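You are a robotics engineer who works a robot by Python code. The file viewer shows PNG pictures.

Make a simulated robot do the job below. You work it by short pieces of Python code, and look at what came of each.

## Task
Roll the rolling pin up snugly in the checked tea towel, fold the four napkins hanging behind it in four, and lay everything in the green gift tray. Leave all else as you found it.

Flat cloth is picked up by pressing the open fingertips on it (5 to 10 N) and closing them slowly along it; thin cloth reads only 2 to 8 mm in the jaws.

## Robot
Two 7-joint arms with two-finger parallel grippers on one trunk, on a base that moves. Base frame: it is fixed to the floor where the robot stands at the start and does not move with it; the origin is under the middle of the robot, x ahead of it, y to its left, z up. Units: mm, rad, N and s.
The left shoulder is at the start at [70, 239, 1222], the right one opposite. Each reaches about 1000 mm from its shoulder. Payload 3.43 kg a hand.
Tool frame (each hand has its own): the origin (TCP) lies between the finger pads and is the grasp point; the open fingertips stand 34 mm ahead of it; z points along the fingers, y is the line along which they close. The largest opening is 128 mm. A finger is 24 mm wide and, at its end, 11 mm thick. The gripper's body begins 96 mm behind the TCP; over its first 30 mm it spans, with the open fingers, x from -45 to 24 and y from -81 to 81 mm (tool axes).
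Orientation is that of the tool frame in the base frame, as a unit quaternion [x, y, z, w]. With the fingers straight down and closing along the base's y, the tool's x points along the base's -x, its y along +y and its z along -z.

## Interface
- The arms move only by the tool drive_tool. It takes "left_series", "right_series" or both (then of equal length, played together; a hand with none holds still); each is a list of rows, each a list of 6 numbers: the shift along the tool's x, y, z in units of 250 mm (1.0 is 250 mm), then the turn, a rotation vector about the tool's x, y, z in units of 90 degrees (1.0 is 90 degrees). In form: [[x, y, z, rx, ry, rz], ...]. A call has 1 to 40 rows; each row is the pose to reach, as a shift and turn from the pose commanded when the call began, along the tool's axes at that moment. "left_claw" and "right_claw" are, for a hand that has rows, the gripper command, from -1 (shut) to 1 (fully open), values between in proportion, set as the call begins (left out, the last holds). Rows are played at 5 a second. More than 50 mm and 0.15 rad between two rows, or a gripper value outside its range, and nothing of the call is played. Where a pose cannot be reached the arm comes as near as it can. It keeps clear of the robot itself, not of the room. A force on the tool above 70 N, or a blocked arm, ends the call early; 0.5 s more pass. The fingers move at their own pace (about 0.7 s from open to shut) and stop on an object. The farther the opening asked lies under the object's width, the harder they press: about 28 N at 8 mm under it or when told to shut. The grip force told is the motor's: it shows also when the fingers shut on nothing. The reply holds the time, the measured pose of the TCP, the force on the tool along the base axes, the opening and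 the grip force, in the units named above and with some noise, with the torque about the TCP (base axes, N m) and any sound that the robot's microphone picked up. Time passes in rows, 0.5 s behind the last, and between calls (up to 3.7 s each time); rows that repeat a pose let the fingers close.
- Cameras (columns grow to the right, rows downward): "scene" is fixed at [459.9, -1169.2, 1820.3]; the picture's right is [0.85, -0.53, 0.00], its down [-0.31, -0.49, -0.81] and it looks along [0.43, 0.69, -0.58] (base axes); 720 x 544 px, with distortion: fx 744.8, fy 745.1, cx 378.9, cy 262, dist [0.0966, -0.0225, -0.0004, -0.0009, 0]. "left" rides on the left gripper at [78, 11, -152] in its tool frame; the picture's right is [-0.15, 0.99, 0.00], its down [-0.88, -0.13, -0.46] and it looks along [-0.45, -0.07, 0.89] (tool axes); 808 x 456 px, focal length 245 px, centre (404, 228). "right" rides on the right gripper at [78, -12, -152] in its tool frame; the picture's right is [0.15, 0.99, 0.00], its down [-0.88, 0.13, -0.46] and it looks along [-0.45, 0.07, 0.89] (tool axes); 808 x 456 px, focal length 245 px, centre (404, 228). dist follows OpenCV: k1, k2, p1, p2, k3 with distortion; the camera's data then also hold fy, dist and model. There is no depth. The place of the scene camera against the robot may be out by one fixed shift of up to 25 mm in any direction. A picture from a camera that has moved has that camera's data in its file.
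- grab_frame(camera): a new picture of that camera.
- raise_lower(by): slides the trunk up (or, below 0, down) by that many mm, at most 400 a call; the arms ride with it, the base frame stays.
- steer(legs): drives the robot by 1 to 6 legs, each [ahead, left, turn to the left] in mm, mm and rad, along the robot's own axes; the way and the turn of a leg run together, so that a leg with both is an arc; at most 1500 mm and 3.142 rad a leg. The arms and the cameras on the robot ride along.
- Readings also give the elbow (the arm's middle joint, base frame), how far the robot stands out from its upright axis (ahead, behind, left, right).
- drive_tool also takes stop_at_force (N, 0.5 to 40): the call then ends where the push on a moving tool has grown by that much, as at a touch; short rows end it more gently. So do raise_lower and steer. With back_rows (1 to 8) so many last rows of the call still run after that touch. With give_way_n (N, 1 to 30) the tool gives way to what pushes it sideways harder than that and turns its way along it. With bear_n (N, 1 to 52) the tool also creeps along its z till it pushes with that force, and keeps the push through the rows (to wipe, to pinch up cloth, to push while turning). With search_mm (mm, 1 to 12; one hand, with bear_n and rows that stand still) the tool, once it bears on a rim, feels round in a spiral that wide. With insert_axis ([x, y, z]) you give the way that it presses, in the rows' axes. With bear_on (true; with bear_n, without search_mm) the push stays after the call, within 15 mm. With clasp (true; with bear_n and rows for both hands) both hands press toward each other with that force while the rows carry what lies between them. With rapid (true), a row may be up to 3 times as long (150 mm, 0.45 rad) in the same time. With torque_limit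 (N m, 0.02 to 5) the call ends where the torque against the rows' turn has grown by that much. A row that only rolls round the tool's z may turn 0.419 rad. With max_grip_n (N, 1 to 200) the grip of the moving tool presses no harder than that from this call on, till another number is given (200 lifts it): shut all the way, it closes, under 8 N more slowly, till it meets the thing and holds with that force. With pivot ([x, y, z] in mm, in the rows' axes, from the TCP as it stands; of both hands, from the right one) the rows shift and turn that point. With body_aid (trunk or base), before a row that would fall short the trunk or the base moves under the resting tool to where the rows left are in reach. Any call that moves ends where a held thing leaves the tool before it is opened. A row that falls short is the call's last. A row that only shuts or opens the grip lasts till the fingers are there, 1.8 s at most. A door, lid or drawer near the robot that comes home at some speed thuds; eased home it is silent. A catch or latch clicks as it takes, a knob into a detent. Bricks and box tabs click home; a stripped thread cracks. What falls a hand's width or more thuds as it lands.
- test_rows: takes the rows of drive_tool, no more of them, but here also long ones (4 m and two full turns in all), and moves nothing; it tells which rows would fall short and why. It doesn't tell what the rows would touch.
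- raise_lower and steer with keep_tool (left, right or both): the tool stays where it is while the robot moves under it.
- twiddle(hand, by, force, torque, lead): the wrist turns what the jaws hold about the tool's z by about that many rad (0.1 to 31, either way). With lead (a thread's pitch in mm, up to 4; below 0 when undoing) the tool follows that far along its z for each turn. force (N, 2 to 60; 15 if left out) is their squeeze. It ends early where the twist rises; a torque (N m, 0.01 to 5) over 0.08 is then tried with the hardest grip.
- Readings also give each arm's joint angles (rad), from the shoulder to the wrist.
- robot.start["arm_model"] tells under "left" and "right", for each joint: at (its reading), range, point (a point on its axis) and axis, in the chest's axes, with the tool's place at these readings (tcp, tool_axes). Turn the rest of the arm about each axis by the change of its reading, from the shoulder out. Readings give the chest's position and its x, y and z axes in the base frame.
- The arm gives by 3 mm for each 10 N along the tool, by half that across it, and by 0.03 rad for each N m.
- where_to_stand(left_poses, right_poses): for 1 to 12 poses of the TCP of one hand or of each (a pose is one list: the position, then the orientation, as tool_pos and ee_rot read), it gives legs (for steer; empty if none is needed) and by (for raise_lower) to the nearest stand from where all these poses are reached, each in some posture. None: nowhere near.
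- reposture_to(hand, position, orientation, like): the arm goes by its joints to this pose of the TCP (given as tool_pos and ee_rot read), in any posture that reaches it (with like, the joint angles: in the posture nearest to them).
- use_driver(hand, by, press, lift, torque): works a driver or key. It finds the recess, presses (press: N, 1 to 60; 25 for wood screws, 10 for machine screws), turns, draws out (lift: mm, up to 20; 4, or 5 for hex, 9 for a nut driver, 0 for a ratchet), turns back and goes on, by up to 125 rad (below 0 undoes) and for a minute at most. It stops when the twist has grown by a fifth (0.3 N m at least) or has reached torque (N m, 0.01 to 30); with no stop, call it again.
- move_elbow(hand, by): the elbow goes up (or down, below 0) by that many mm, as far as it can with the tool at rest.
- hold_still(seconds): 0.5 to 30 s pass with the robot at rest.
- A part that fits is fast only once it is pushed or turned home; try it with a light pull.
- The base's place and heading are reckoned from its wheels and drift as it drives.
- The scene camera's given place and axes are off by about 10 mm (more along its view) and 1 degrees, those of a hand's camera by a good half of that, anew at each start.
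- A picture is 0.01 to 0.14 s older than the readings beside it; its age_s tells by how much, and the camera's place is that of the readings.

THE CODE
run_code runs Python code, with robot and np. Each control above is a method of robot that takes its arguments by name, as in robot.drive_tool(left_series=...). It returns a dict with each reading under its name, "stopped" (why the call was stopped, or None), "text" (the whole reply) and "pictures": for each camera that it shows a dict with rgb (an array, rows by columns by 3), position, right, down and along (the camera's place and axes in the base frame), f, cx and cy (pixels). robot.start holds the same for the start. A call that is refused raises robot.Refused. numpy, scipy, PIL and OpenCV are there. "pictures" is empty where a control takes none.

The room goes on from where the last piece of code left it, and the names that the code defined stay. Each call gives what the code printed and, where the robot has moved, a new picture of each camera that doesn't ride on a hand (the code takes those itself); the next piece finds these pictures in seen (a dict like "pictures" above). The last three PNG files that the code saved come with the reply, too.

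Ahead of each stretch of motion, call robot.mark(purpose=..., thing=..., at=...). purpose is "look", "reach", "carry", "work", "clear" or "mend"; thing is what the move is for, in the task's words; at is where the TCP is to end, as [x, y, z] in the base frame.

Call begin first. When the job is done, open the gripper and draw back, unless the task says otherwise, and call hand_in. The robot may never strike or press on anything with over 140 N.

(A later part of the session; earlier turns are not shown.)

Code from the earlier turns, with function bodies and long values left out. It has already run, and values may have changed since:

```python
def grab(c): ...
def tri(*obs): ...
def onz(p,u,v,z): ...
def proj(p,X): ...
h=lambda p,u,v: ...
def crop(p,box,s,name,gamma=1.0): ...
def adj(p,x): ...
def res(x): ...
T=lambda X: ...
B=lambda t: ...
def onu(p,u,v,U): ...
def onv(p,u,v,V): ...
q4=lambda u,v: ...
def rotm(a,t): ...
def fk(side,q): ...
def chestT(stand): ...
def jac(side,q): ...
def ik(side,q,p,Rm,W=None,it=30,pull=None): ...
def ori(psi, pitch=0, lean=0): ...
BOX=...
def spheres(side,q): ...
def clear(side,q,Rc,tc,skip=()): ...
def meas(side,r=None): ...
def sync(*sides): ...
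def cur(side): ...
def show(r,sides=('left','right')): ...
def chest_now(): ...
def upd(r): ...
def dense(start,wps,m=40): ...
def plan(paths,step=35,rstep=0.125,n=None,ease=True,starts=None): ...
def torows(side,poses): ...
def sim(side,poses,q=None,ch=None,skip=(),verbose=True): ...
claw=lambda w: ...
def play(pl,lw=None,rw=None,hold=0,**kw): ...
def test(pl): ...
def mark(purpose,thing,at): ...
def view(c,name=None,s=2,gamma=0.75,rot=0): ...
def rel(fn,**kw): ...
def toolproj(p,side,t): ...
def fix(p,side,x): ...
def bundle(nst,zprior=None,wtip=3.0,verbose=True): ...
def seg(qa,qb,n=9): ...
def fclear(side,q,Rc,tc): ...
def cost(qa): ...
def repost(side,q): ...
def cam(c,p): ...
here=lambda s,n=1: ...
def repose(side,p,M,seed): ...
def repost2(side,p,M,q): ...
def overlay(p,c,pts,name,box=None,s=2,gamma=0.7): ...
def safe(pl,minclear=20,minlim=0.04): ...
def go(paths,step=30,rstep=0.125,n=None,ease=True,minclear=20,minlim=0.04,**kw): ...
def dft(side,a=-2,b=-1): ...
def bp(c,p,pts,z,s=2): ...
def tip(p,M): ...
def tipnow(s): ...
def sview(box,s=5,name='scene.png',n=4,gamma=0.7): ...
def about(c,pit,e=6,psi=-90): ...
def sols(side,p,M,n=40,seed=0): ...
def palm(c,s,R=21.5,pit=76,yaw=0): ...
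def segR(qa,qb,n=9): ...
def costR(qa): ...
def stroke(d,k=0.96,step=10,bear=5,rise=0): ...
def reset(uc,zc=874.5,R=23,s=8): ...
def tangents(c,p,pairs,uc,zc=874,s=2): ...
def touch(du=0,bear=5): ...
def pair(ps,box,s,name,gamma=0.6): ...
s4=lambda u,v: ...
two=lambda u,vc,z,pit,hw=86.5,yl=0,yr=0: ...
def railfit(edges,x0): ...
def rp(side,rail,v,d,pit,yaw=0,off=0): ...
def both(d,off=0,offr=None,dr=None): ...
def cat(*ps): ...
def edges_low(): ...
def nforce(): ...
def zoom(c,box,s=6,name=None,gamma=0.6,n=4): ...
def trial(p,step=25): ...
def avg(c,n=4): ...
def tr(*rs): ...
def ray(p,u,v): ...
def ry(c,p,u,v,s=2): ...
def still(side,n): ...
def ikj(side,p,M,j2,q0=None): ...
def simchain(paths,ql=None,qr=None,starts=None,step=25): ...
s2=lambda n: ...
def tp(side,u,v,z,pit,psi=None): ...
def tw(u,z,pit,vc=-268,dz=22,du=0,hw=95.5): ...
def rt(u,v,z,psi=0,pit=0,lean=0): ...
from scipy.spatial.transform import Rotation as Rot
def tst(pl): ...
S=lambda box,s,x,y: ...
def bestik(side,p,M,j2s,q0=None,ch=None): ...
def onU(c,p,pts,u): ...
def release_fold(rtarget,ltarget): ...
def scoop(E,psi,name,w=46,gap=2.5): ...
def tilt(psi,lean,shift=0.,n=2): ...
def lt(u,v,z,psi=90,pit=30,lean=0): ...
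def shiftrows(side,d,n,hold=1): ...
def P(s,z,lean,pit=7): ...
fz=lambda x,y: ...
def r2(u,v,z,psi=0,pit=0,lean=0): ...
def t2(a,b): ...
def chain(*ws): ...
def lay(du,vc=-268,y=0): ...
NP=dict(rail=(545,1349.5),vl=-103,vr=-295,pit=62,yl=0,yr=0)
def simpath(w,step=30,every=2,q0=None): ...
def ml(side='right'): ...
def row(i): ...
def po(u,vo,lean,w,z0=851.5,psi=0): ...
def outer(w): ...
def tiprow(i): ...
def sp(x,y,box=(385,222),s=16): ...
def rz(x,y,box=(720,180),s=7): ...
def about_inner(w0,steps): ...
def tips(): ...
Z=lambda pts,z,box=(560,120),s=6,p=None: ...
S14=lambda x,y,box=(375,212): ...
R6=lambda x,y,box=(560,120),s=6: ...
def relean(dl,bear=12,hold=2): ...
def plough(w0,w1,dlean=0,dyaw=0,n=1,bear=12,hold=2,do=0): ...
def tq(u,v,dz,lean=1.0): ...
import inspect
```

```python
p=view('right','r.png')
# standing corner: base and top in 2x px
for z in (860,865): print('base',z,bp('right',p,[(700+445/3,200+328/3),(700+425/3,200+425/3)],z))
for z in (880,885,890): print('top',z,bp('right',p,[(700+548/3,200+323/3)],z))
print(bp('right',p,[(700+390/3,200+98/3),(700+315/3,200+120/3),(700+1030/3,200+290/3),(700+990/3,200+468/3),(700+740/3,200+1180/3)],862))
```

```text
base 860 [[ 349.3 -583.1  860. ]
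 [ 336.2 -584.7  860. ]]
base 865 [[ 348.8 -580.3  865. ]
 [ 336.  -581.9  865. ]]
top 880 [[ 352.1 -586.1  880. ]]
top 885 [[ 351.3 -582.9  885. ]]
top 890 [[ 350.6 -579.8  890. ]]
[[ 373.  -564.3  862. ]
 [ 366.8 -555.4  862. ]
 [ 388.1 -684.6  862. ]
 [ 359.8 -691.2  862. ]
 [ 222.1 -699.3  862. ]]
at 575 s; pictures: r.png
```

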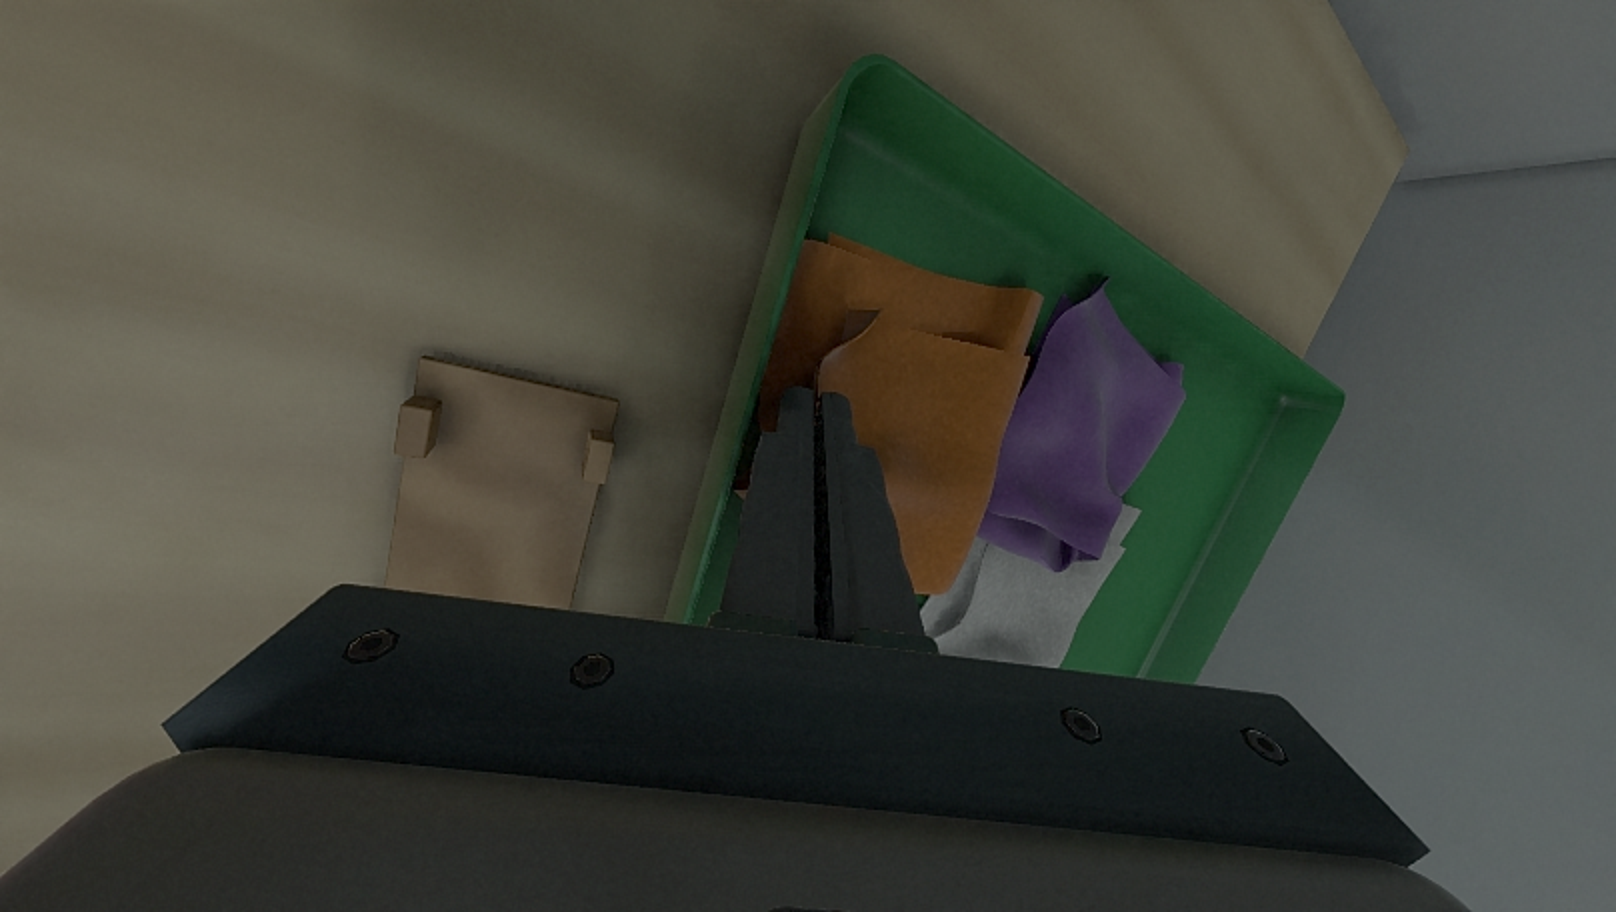

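```python
print(BOX)
def po2(u,vo,z,w,psi=0,pit=0,lean=0):
    M=Rot.from_euler('z',psi,degrees=True).as_matrix()@ori(0,pit,lean)
    return (np.array([u,vo,z],float)-(w/2+4)*M[:,1]-34*M[:,2],M)
for psi,pit,lean in [(0,10,6),(0,14,6),(-5,12,6),(0,10,0)]:
    w={'right':[r2(302,-566,900,14,10,-24),po2(338,-640,880,24,psi,pit,lean),po2(338,-640,860,24,psi,pit,lean),po2(338,-640,860,64,psi,pit,lean)]}
    pl=plan(w,step=15);print(psi,pit,lean);safe(pl)
```

```text
{'shA': ([-5, 45, 1080], [620, 1200, 1125]), 'brA': ([150, 45, 1020], [620, 60, 1125]), 'shB': ([-5, 45, 1400], [620, 1200, 1700]), 'brB': ([200, 45, 1340], [620, 60, 1400]), 'pile': ([200, 105, 1120], [620, 1200, 1400]), 'low': ([-125, 45, 0], [620, 1200, 800]), 'lowst': ([100, 80, 0], [620, 1200, 920]), 'post': ([560, 5, 0], [630, 60, 2000]), 'counter': ([-2000, -1030, 0], [-41, -469, 911]), 'table': ([0, -1000, 820], [613, 0, 858]), 'wall': ([625, -1100, 0], [700, 1200, 2500]), 'rwall': ([-2000, -1200, 1000], [0, -900, 2000]), 'glass': ([-620, -990, 900], [-470, -850, 1200]), 'napk': ([490, -690, 975], [625, -10, 1370]), 'tray': ([25, -995, 858], [420, -545, 900])}
0 10 6
 sim right 11 q [ 1.11  0.39 -1.58  0.68  1.55 -0.94 -3.  ] elb [ -13. -630. 1277.] err 36.5 lim 0.0 (72, 'body', 'tray')
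right hand would fall short: row 8, 9, 10, 11 (row 8: joint 7 at its end (1 is at the shoulder); short by 10.0 mm and 0.052 rad; another posture of the arm reaches the last pose; with body_aid the robot looks for a place from which the rows are in reach)
0 14 6
 sim right 11 q [ 1.09  0.45 -1.57  0.81  1.47 -0.87 -3.  ] elb [ -30. -653. 1274.] err 20.1 lim 0.0 (70, 'body', 'tray')
right hand would fall short: row 8, 9, 10 (row 8: joint 7 at its end (1 is at the shoulder); short by 3.0 mm and 0.017 rad; another posture of the arm reaches the last pose; with body_aid the robot looks for a place from which the rows are in reach)
-5 12 6
 sim right 11 q [ 1.01  0.4  -1.28  0.76  1.24 -1.01 -2.98] elb [ -33. -635. 1249.] err 7.4 lim 0.0 (72, 'body', 'tray')
0 10 0
 sim right 11 q [ 1.03  0.37 -1.34  0.74  1.18 -1.05 -2.97] elb [ -22. -622. 1253.] err 6.0 lim 0.0 (76, 'body', 'tray')
at 575 s; pictures: scene
```

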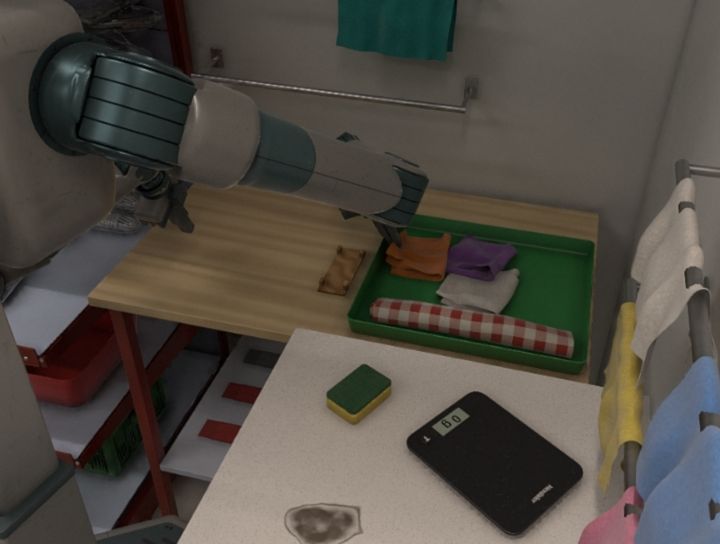

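```python
mark('work','orange napkin',[335,-618,893])
play(still('right',1),rw=14,max_grip_n=200)
A=(-5,12,6)
w={'right':[r2(301,-565,898,14,10,-24),r2(318,-592,906,6,11,-10),po2(340,-633,888,20,*A),po2(340,-633,868,20,*A)]}
go(w,step=16,rw=20)
tips()
p=zoom('right',(600,160,1100,620),s=5,name='rz.png',gamma=0.55)
ps=sview((360,205,470,300),s=12,name='scene.png')
```

```text
t 575.2 stopped: None {}
  right p [ 295.1 -560.3  908.7] z [ 0.25 -0.36 -0.9 ] F [ 0.6 -1.4 -0.2] w 13.8 g 0.0 elb [ -46. -635. 1229.] q [ 0.96  0.41 -1.41  1.23  0.6  -1.32 -2.61] (87, 'body', 'tray')
 sim right 9 q [ 1.    0.41 -1.22  0.73  1.22 -1.04 -3.  ] elb [ -34. -637. 1249.] err 4.0 lim 0.0 (78, 'body', 'tray')
Traceback (most recent call last):
  File "code313", line 5, in <module>
    go(w,step=16,rw=20)
    ~~^^^^^^^^^^^^^^^^^
  File "code31", line 16, in go
    if not safe(pl,minclear,minlim):raise Exception('not safe, nothing moved')
                                    ^^^^^^^^^^^^^^^^^^^^^^^^^^^^^^^^^^^^^^^^^^
Exception: not safe, nothing moved
at 575 s; pictures: scene
```

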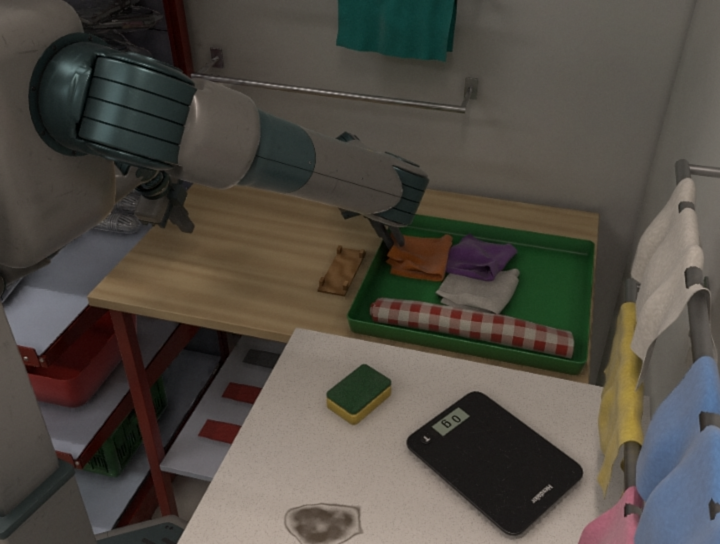

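```python
p=zoom('right',(700,200,1100,620),s=6,name='rz.png',gamma=0.55)
ps=sview((360,205,470,300),s=12,name='scene.png')
for A in [(-10,12,6),(-8,16,6),(-12,16,5),(-5,20,5),(-15,12,5)]:
    w={'right':[r2(301,-565,898,14,10,-24),r2(318,-592,906,2,12,-10),po2(340,-633,888,20,*A),po2(340,-633,860,20,*A)]}
    print(A);safe(plan(w,step=16))
```

```text
(-10, 12, 6)
 sim right 10 q [ 0.96  0.38 -1.11  0.72  1.11 -1.06 -2.95] elb [ -37. -627. 1236.] err 0.0 lim 0.06 (70, 'body', 'tray')
(-8, 16, 6)
 sim right 10 q [ 0.92  0.44 -1.11  0.84  1.08 -1.   -2.92] elb [ -56. -645. 1228.] err 0.0 lim 0.08 (67, 'body', 'tray')
(-12, 16, 5)
 sim right 10 q [ 0.92  0.43 -1.12  0.85  1.02 -1.01 -2.8 ] elb [ -55. -643. 1227.] err 0.0 lim 0.2 (68, 'body', 'tray')
(-5, 20, 5)
 sim right 10 q [ 0.89  0.48 -1.13  0.93  1.04 -0.93 -2.91] elb [ -72. -659. 1222.] err 0.0 lim 0.1 (64, 'body', 'tray')
(-15, 12, 5)
 sim right 10 q [ 0.96  0.38 -1.11  0.74  1.05 -1.06 -2.82] elb [ -37. -625. 1234.] err 0.0 lim 0.19 (71, 'body', 'tray')
at 575 s; pictures: scene, rz.png, scene.png
```

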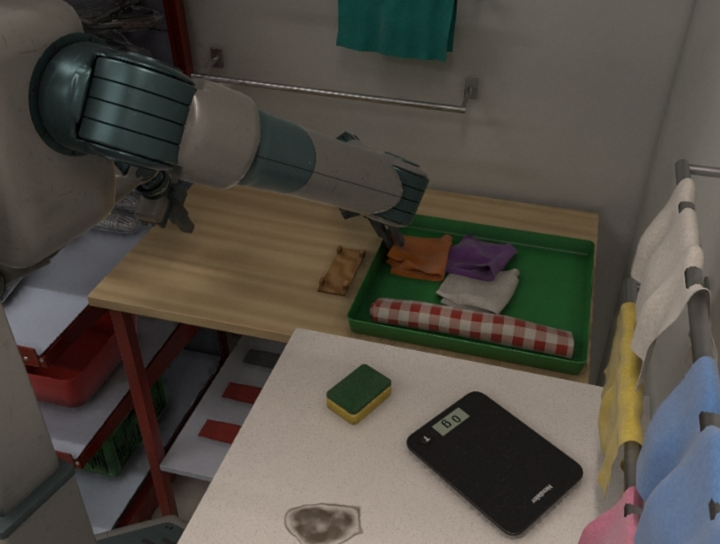

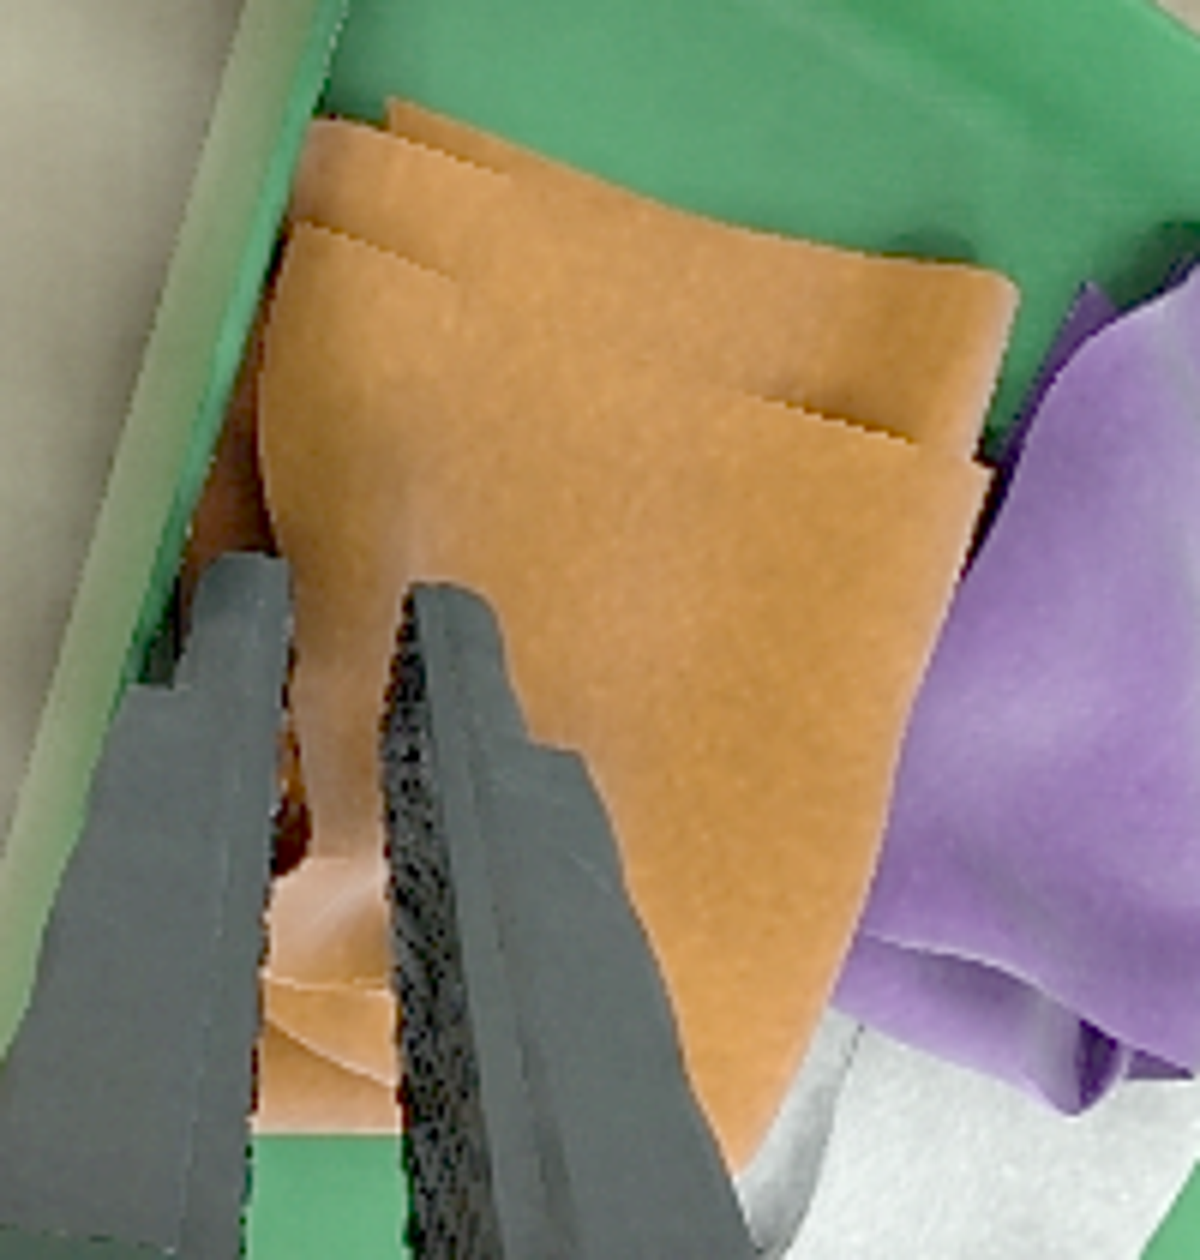

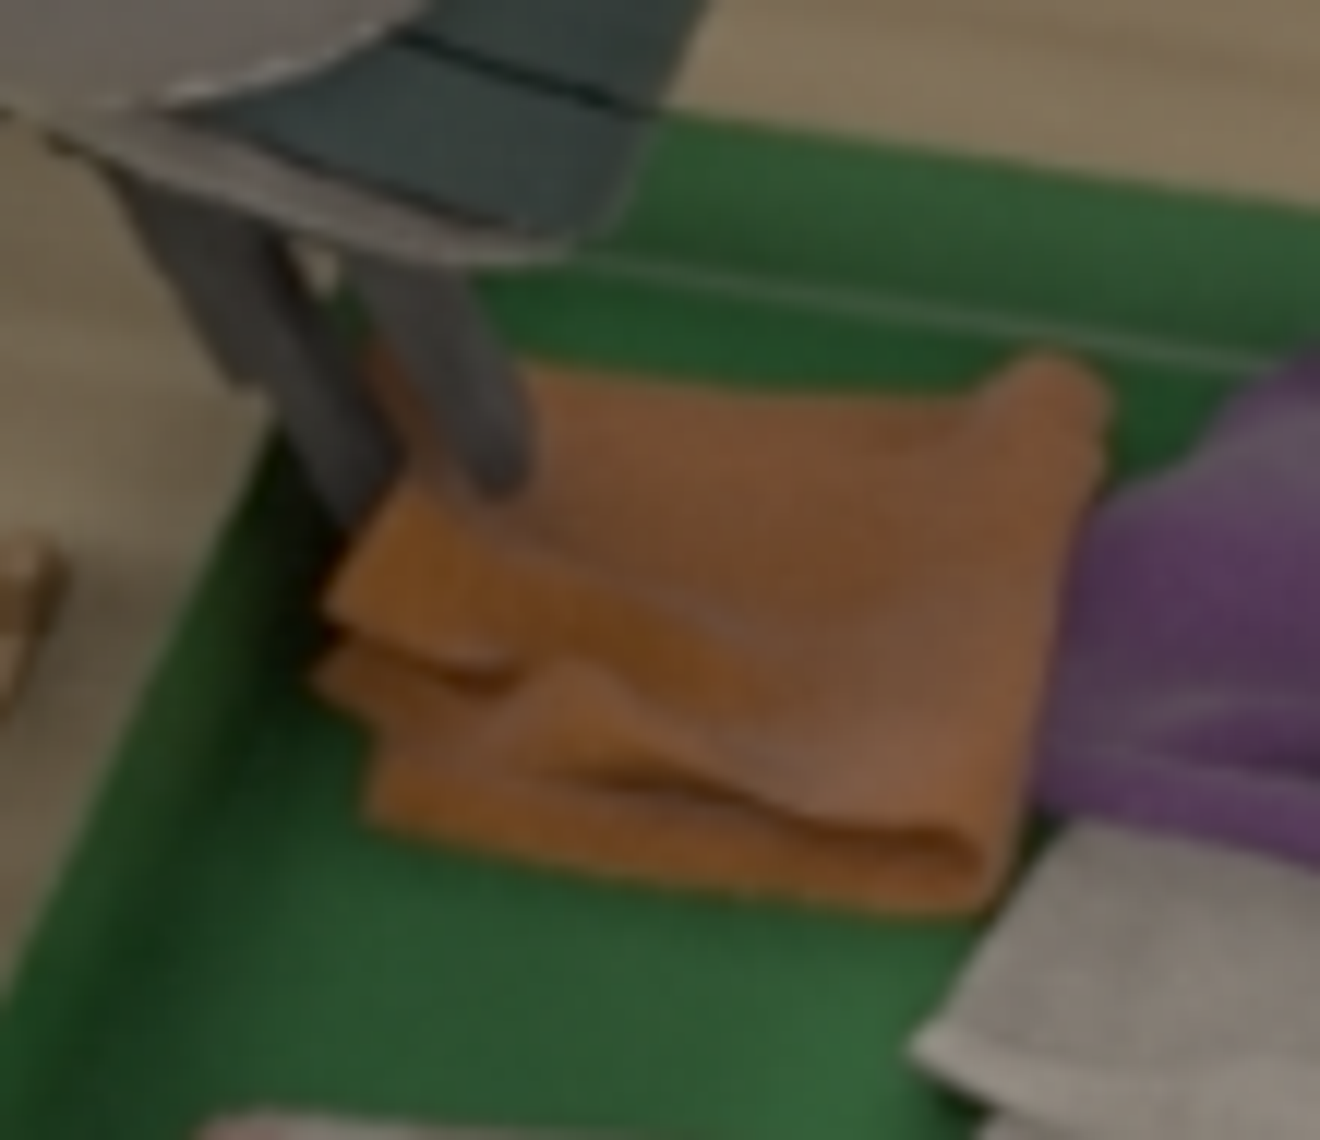

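```python
mark('clear','orange napkin',[285,-570,965])
w={'right':[r2(299,-564,902,14,10,-24),r2(292,-580,935,0,14,-10)]}
go(w,step=16)
p=zoom('right',(600,200,1200,680),s=5,name='rz.png',gamma=0.55)
ps=sview((360,205,540,330),s=8,name='scene.png')
```

```text
sim right 6 q [ 0.97  0.54 -1.25  1.36  0.79 -1.34 -2.52] elb [ -71. -681. 1249.] err 0.0 lim 0.39 (89, 'body', 'tray')
t 577.0 stopped: None {}
  right p [ 283.8 -573.9  967.9] z [ 0.24 -0.17 -0.96] F [ 0.3 -0.7  0. ] w 13.8 g 0.2 elb [ -72. -684. 1249.] q [ 0.97  0.55 -1.25  1.39  0.79 -1.35 -2.51] (144, 'cam', 'napk')
at 577 s; pictures: scene, rz.png, scene.png
```

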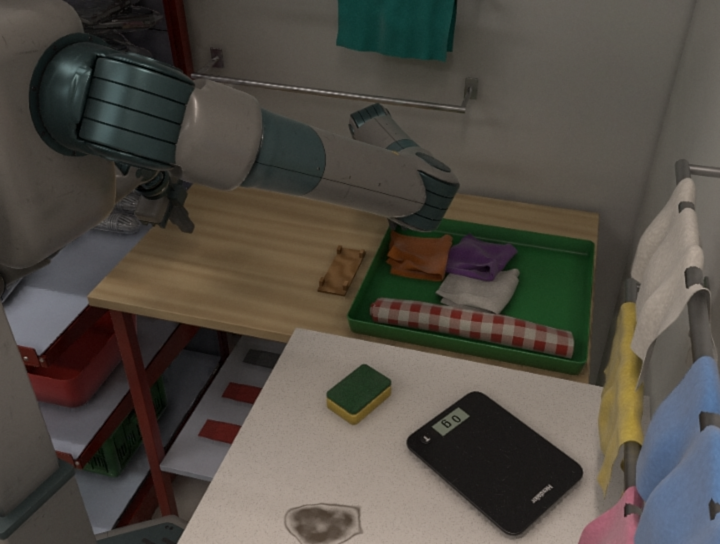

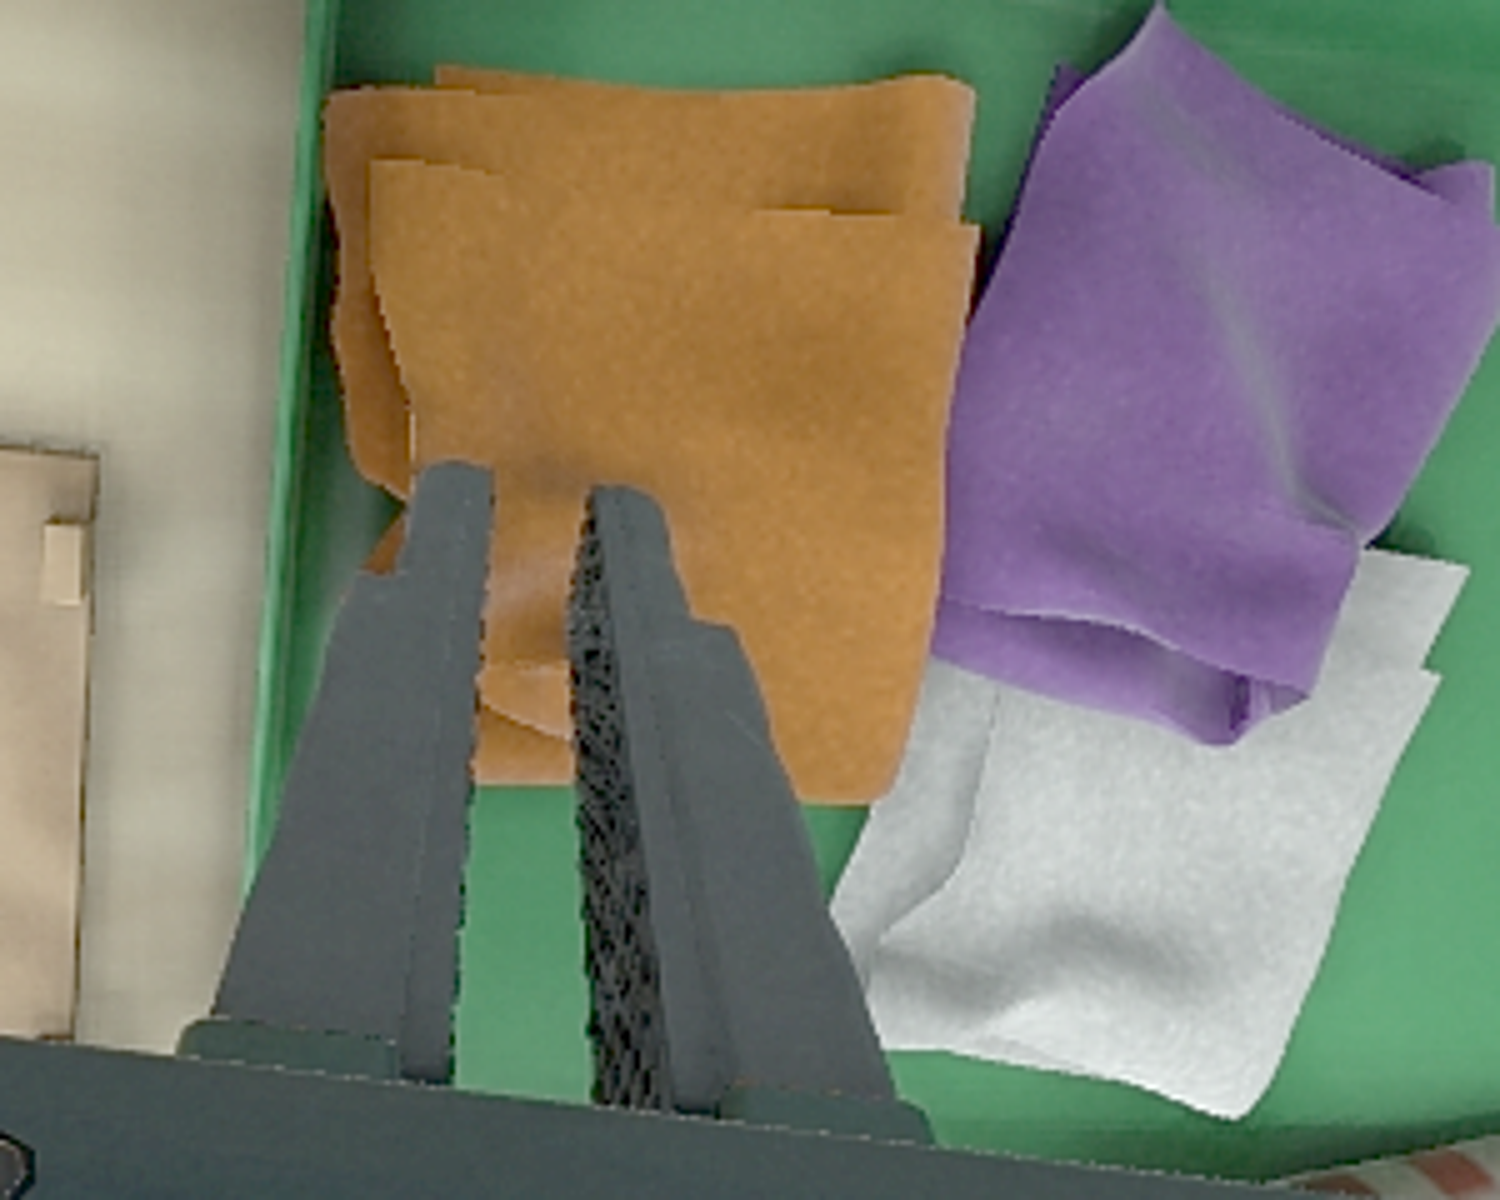

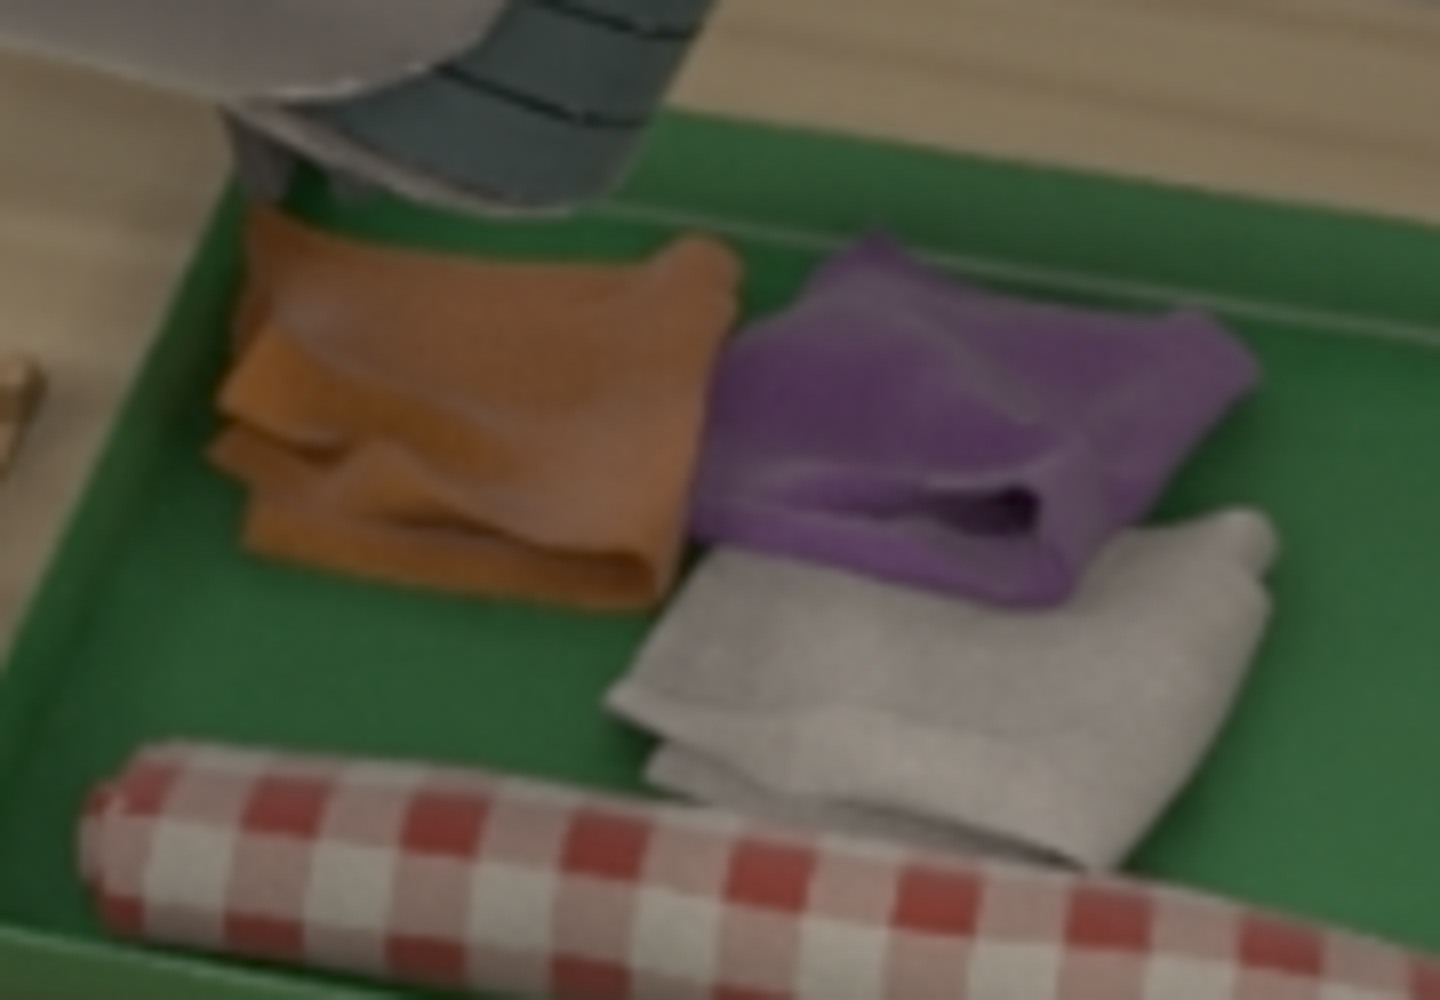

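```python
def S8(x,y): return sp(x,y,(360,205),8)
def R5(x,y): return (600+x*2/5,200+y*2/5)
def tri(sxy,rxy): return tr(ry('scene',ps,*S8(*sxy),s=1),ry('right',p,*R5(*rxy)))
print('near bulge',tri((392,455),(560,672)))
print('edge peak',tri((278,322),(412,430)))
print('far corner outer',tri((255,205),(328,98)))
print('far right',tri((705,240),(945,80)))
print('near right',tri((655,600),(880,800)))
print('purple far-left',tri((878,238),(1160,5)))
print('purple near',tri((1040,480),(1355,535)))
print('white near right',tri((1100,865),(1240,1115)))
print('white far right',tri((1250,515),(1465,570)))
print('white near left',tri((607,700),(885,942)))
```

```text
near bulge (array([ 255.7, -607.8,  870.5]), [3.1, 3.1])
edge peak (array([ 303.9, -567.1,  874.9]), [0.1, 0.1])
far corner outer (array([ 362.9, -545.9,  872. ]), [0.4, 0.4])
far right (array([ 385.8, -671.9,  867.6]), [0.0, 0.0])
near right (array([ 224.6, -690.5,  862.4]), [1.0, 1.0])
purple far-left (array([ 407.9, -719.2,  863.6]), [1.4, 1.4])
purple near (array([ 297.7, -785.4,  874.5]), [8.0, 8.0])
white near right (array([ 138.2, -816.8,  868.8]), [1.0, 1.0])
white far right (array([ 294.5, -836.6,  868.9]), [0.4, 0.4])
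white near left (array([ 185. , -692.2,  862.6]), [7.7, 7.7])
at 577 s; pictures: none, as the robot has not moved
```

```python
print(NP, chest_now()[1])
NP=dict(rail=(545,1349.5),vl=-409,vr=-601,pit=62,yl=-8,yr=0)
def L_(u,v,z,pit,y=0,psi=90): return tip([u,v,z],ori(psi,pit,y))
def R_(u,v,z,pit,psi=-90,y=0): return tip([u,v,z],ori(psi,pit,y))
b=both(-60,0)
w={'left':[L_(235,-240,1000,42),L_(310,-300,1110,48),L_(375,-335,1235,54,-3),L_(440,-385,1350,60,-7)]+b['left'],
   'right':[R_(295,-600,1010,32,-25),R_(325,-615,1120,50,-55),R_(385,-612,1240,58,-80),R_(440,-603,1350,61,-90)]+b['right']}
pl=simpath(w,step=40)
print(safe(pl,18))
ps=sview((300,0,500,120),s=6,name='scene.png')
```

```text
{'rail': (545, 1349.5), 'vl': -103, 'vr': -295, 'pit': 62, 'yl': 0, 'yr': 0} [-350.64800611 -174.12641713 1457.5       ]
left 0 [ 155. -159.  971.] [ 0.03  0.07 -0.5   2.11 -0.28 -1.68 -0.92] [-191.   52. 1031.] 0.0 (71, 'fore', 'shA')
left 2 [ 181. -196.  996.] [ 0.1   0.02 -0.55  2.06 -0.36 -1.66 -0.91] [-168.   21. 1034.] 0.0 (82, 'fore', 'shA')
left 4 [ 207. -233. 1021.] [ 0.17 -0.03 -0.59  1.99 -0.44 -1.63 -0.88] [-145.   -8. 1041.] 0.0 (89, 'fore', 'shA')
left 6 [ 235. -259. 1060.] [ 0.26 -0.08 -0.6   1.95 -0.47 -1.65 -0.9 ] [-113.  -37. 1054.] 0.0 (76, 'up', 'shA')
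left 8 [ 264. -283. 1102.] [ 0.36 -0.13 -0.6   1.91 -0.48 -1.68 -0.92] [ -80.  -65. 1073.] 0.0 (71, 'up', 'shA')
left 10 [ 294. -305. 1150.] [ 0.47 -0.17 -0.58  1.85 -0.48 -1.7  -0.94] [ -46.  -91. 1097.] 0.0 (76, 'up', 'shA')
left 12 [ 326. -322. 1214.] [ 0.6  -0.21 -0.55  1.81 -0.46 -1.71 -0.98] [  -7. -114. 1130.] 0.0 (88, 'up', 'shA')
left 14 [ 360. -343. 1277.] [ 0.73 -0.24 -0.52  1.73 -0.43 -1.69 -1.  ] [  29. -135. 1170.] 0.0 (96, 'up', 'shB')
left 16 [ 395. -369. 1340.] [ 0.87 -0.27 -0.48  1.61 -0.39 -1.64 -1.01] [  60. -155. 1217.] 0.0 (81, 'up', 'shB')
left 18 [ 447. -397. 1385.] [ 1.02 -0.29 -0.43  1.4  -0.35 -1.51 -0.99] [  87. -169. 1269.] 0.0 (70, 'up', 'shB')
left 19 [ 462. -404. 1393.] [ 1.05 -0.3  -0.42  1.33 -0.34 -1.46 -0.98] [  93. -172. 1284.] 0.0 (68, 'up', 'shB')
right 19 [ 462. -601. 1394.] [ 1.14  0.45 -0.58  1.43  0.62 -1.18 -1.28] [ -20. -669. 1317.] 0.0 (169, 'up', 'rwall')
 sim left 20 q [ 1.05 -0.3  -0.42  1.33 -0.34 -1.46 -0.98] elb [  93. -172. 1284.] err 0.0 lim 0.1 (68, 'up', 'shB')
 sim right 20 q [ 1.14  0.45 -0.58  1.43  0.62 -1.18 -1.28] elb [ -20. -669. 1317.] err 0.0 lim 0.52 (85, 'up', 'rwall')
True
at 577 s; pictures: scene, scene.png
```

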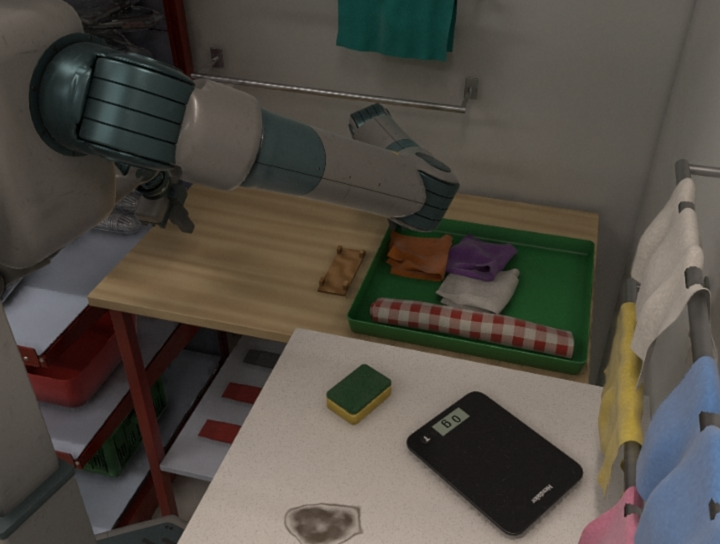

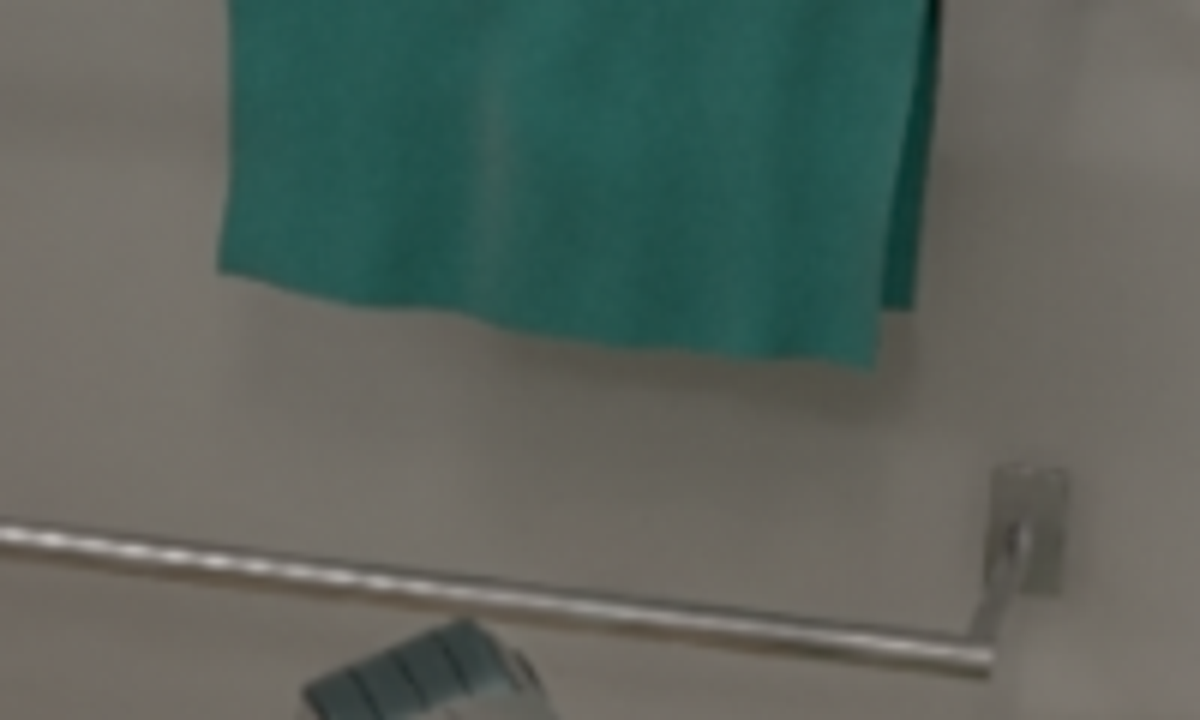

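```python
mark('reach','teal napkin',both(12,0)['right'][0][0])
go(w,step=40,lw=40,rw=40,minclear=18)
pL=view('left','l.png');pR=view('right','r.png')
```

```text
sim left 20 q [ 1.05 -0.3  -0.42  1.33 -0.34 -1.46 -0.98] elb [  93. -172. 1284.] err 0.0 lim 0.1 (68, 'up', 'shB')
 sim right 20 q [ 1.14  0.45 -0.58  1.43  0.62 -1.18 -1.28] elb [ -20. -669. 1317.] err 0.0 lim 0.52 (85, 'up', 'rwall')
t 582.2 stopped: None {}
  left p [ 464.9 -404.3 1387.2] z [ 0.87 -0.14 -0.47] F [-1.6  0.  -1. ] w 40.0 g 0.0 elb [ 110. -150. 1287.] q [ 1.08 -0.23 -0.52  1.36 -0.25 -1.5  -0.91] (54, 'up', 'shB')
  right p [ 463.  -599.7 1393.3] z [ 0.88  0.   -0.47] F [-0.4 -2.1  0.1] w 39.8 g 0.1 elb [ -22. -672. 1317.] q [ 1.14  0.46 -0.58  1.46  0.62 -1.19 -1.26] (128, 'body', 'napk')
at 582 s; pictures: scene, l.png, r.png
```

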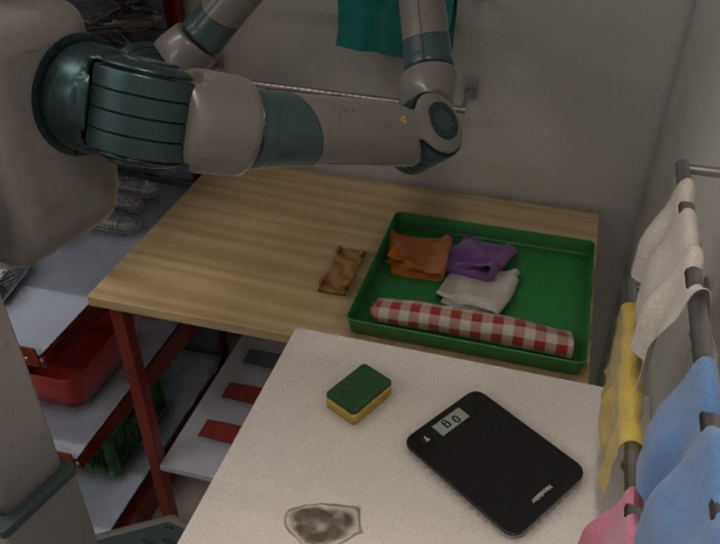

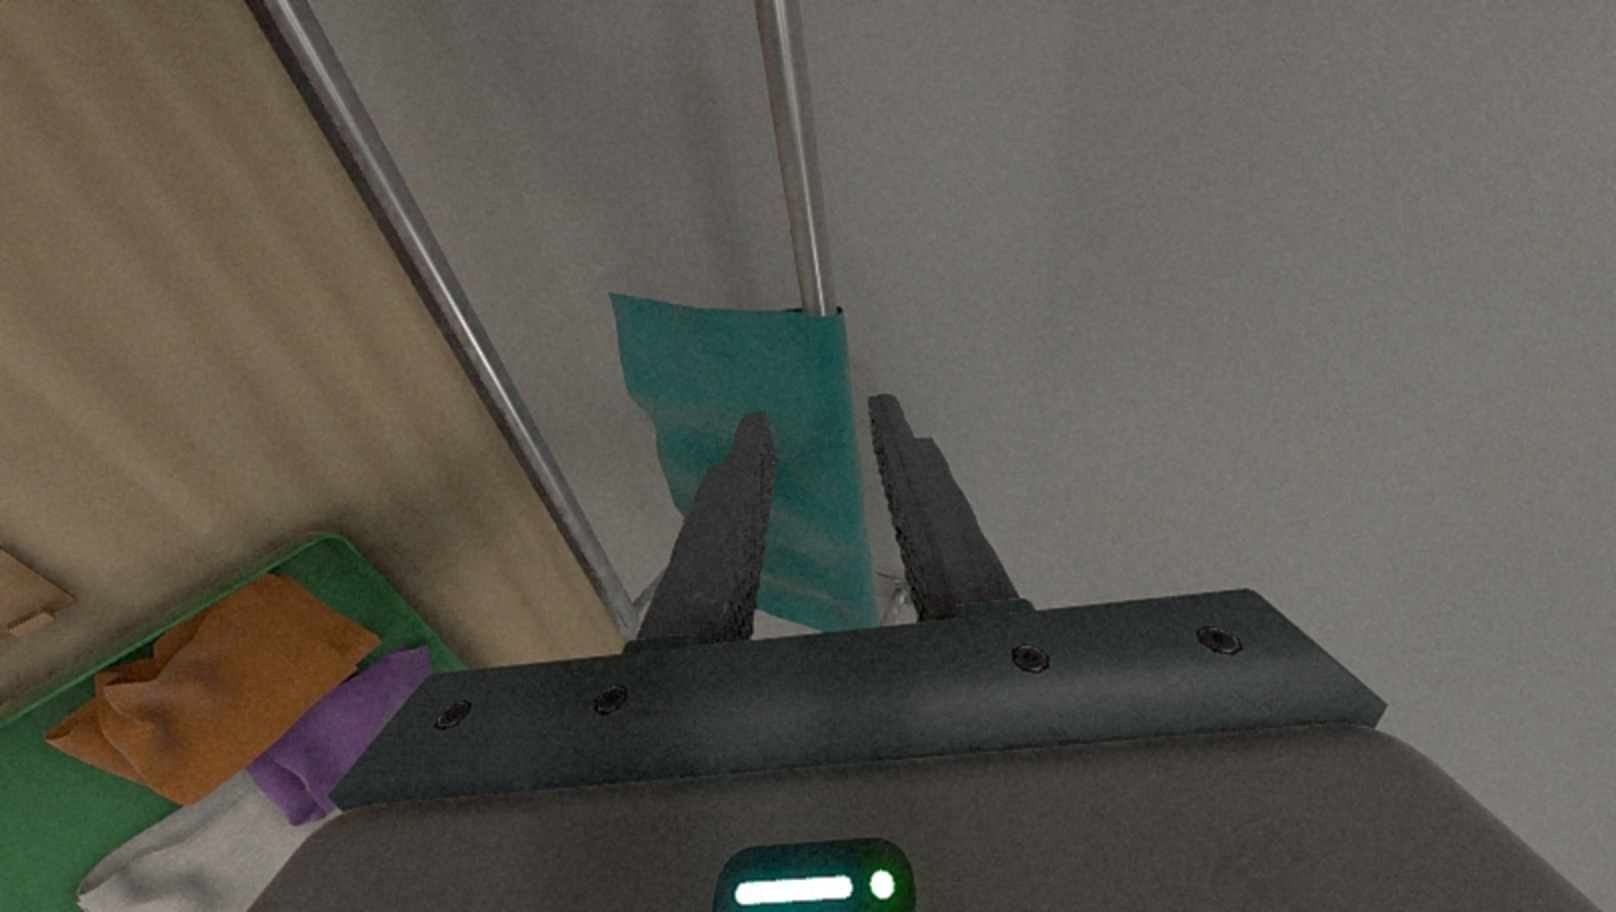

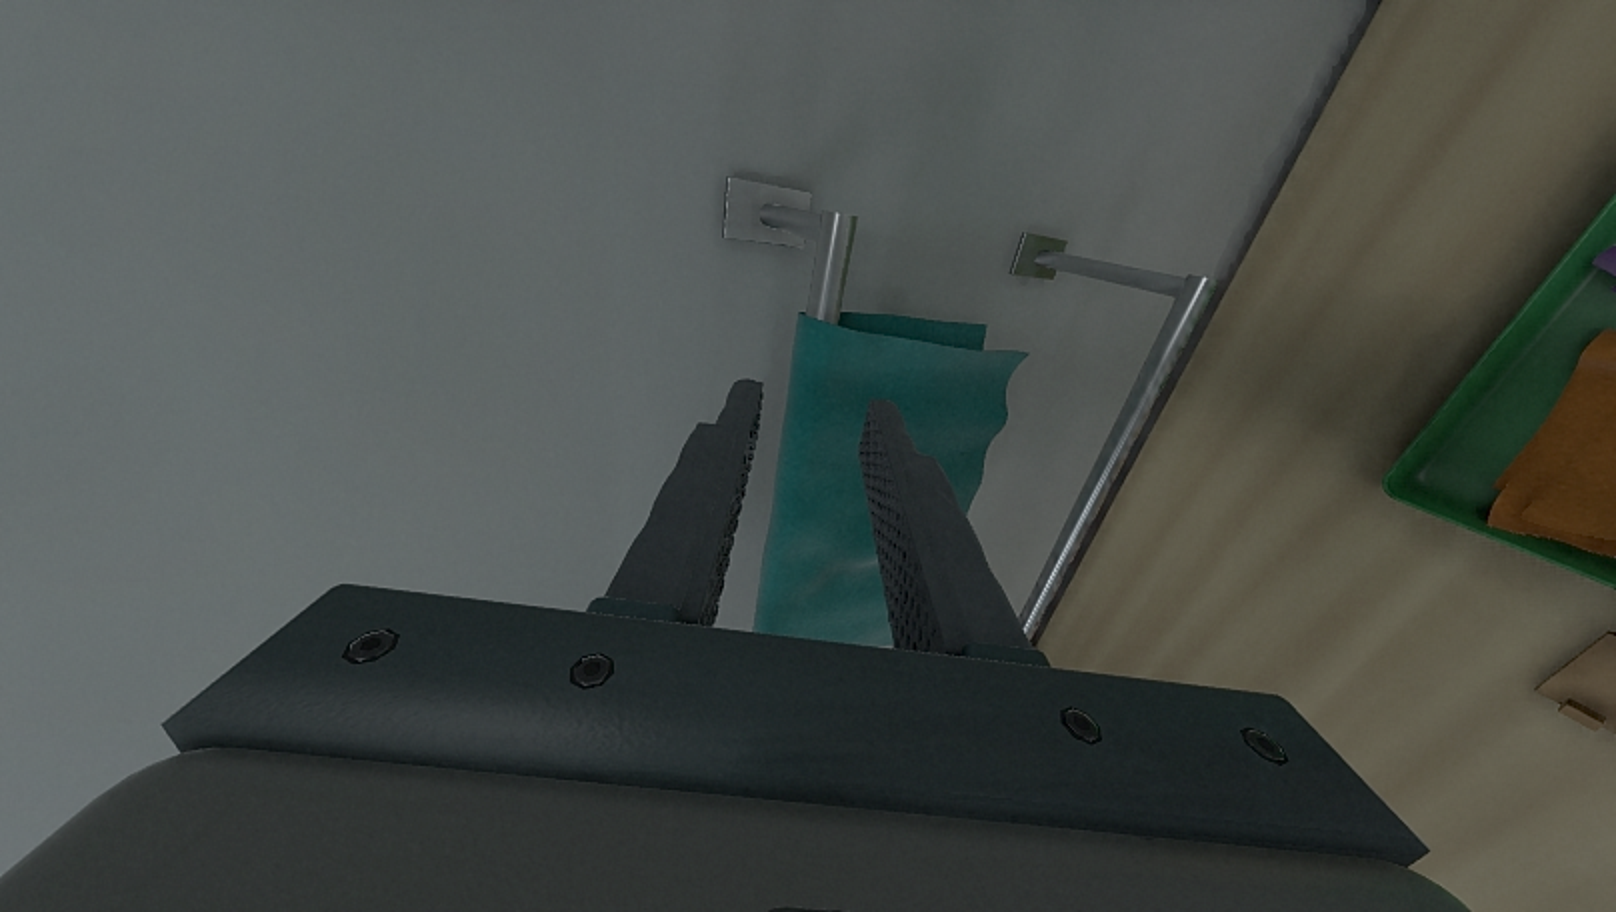

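```python
print('L rail edge',onU('left',pL,[(843,314),(822,316)],543), 'front bottom',onU('left',pL,[(610,293)],530))
print('R rail edge',onU('right',pR,[(799,314),(822,320)],543),'front bottom',onU('right',pR,[(1029,353)],530),'back bottom',onU('right',pR,[(986,324)],552))
print('rail L',onU('left',pL,[(778,2),(812,280)],545),'rail R',onU('right',pR,[(838,220),(826,305)],545))
print(T(pL['position']), 'cmd',cur('left')[0], 'meas',T(meas('left')[0]))
print(tst(plan(both(12,0),step=16)))
```

```text
L rail edge [[ 543.  -378.6 1363.4]
 [ 543.  -379.6 1352.5]] front bottom [[ 530.  -364.5 1231.9]]
R rail edge [[ 543.  -628.3 1364.1]
 [ 543.  -625.9 1351.4]] front bottom [[ 530.  -615.8 1216. ]] back bottom [[ 552.  -626.1 1234. ]]
rail L [[ 545.  -269.8 1351.6]
 [ 545.  -363.8 1348.9]] rail R [[ 545.  -668.7 1350.8]
 [ 545.  -632.5 1349.5]]
[ 347.56762311 -306.1251486  1463.9       ] cmd [ 462.29508097 -404.26811457 1393.47498549] meas [ 464.88578523 -404.27446768 1387.2       ]
every row is in reach
at 582 s; pictures: scene
```

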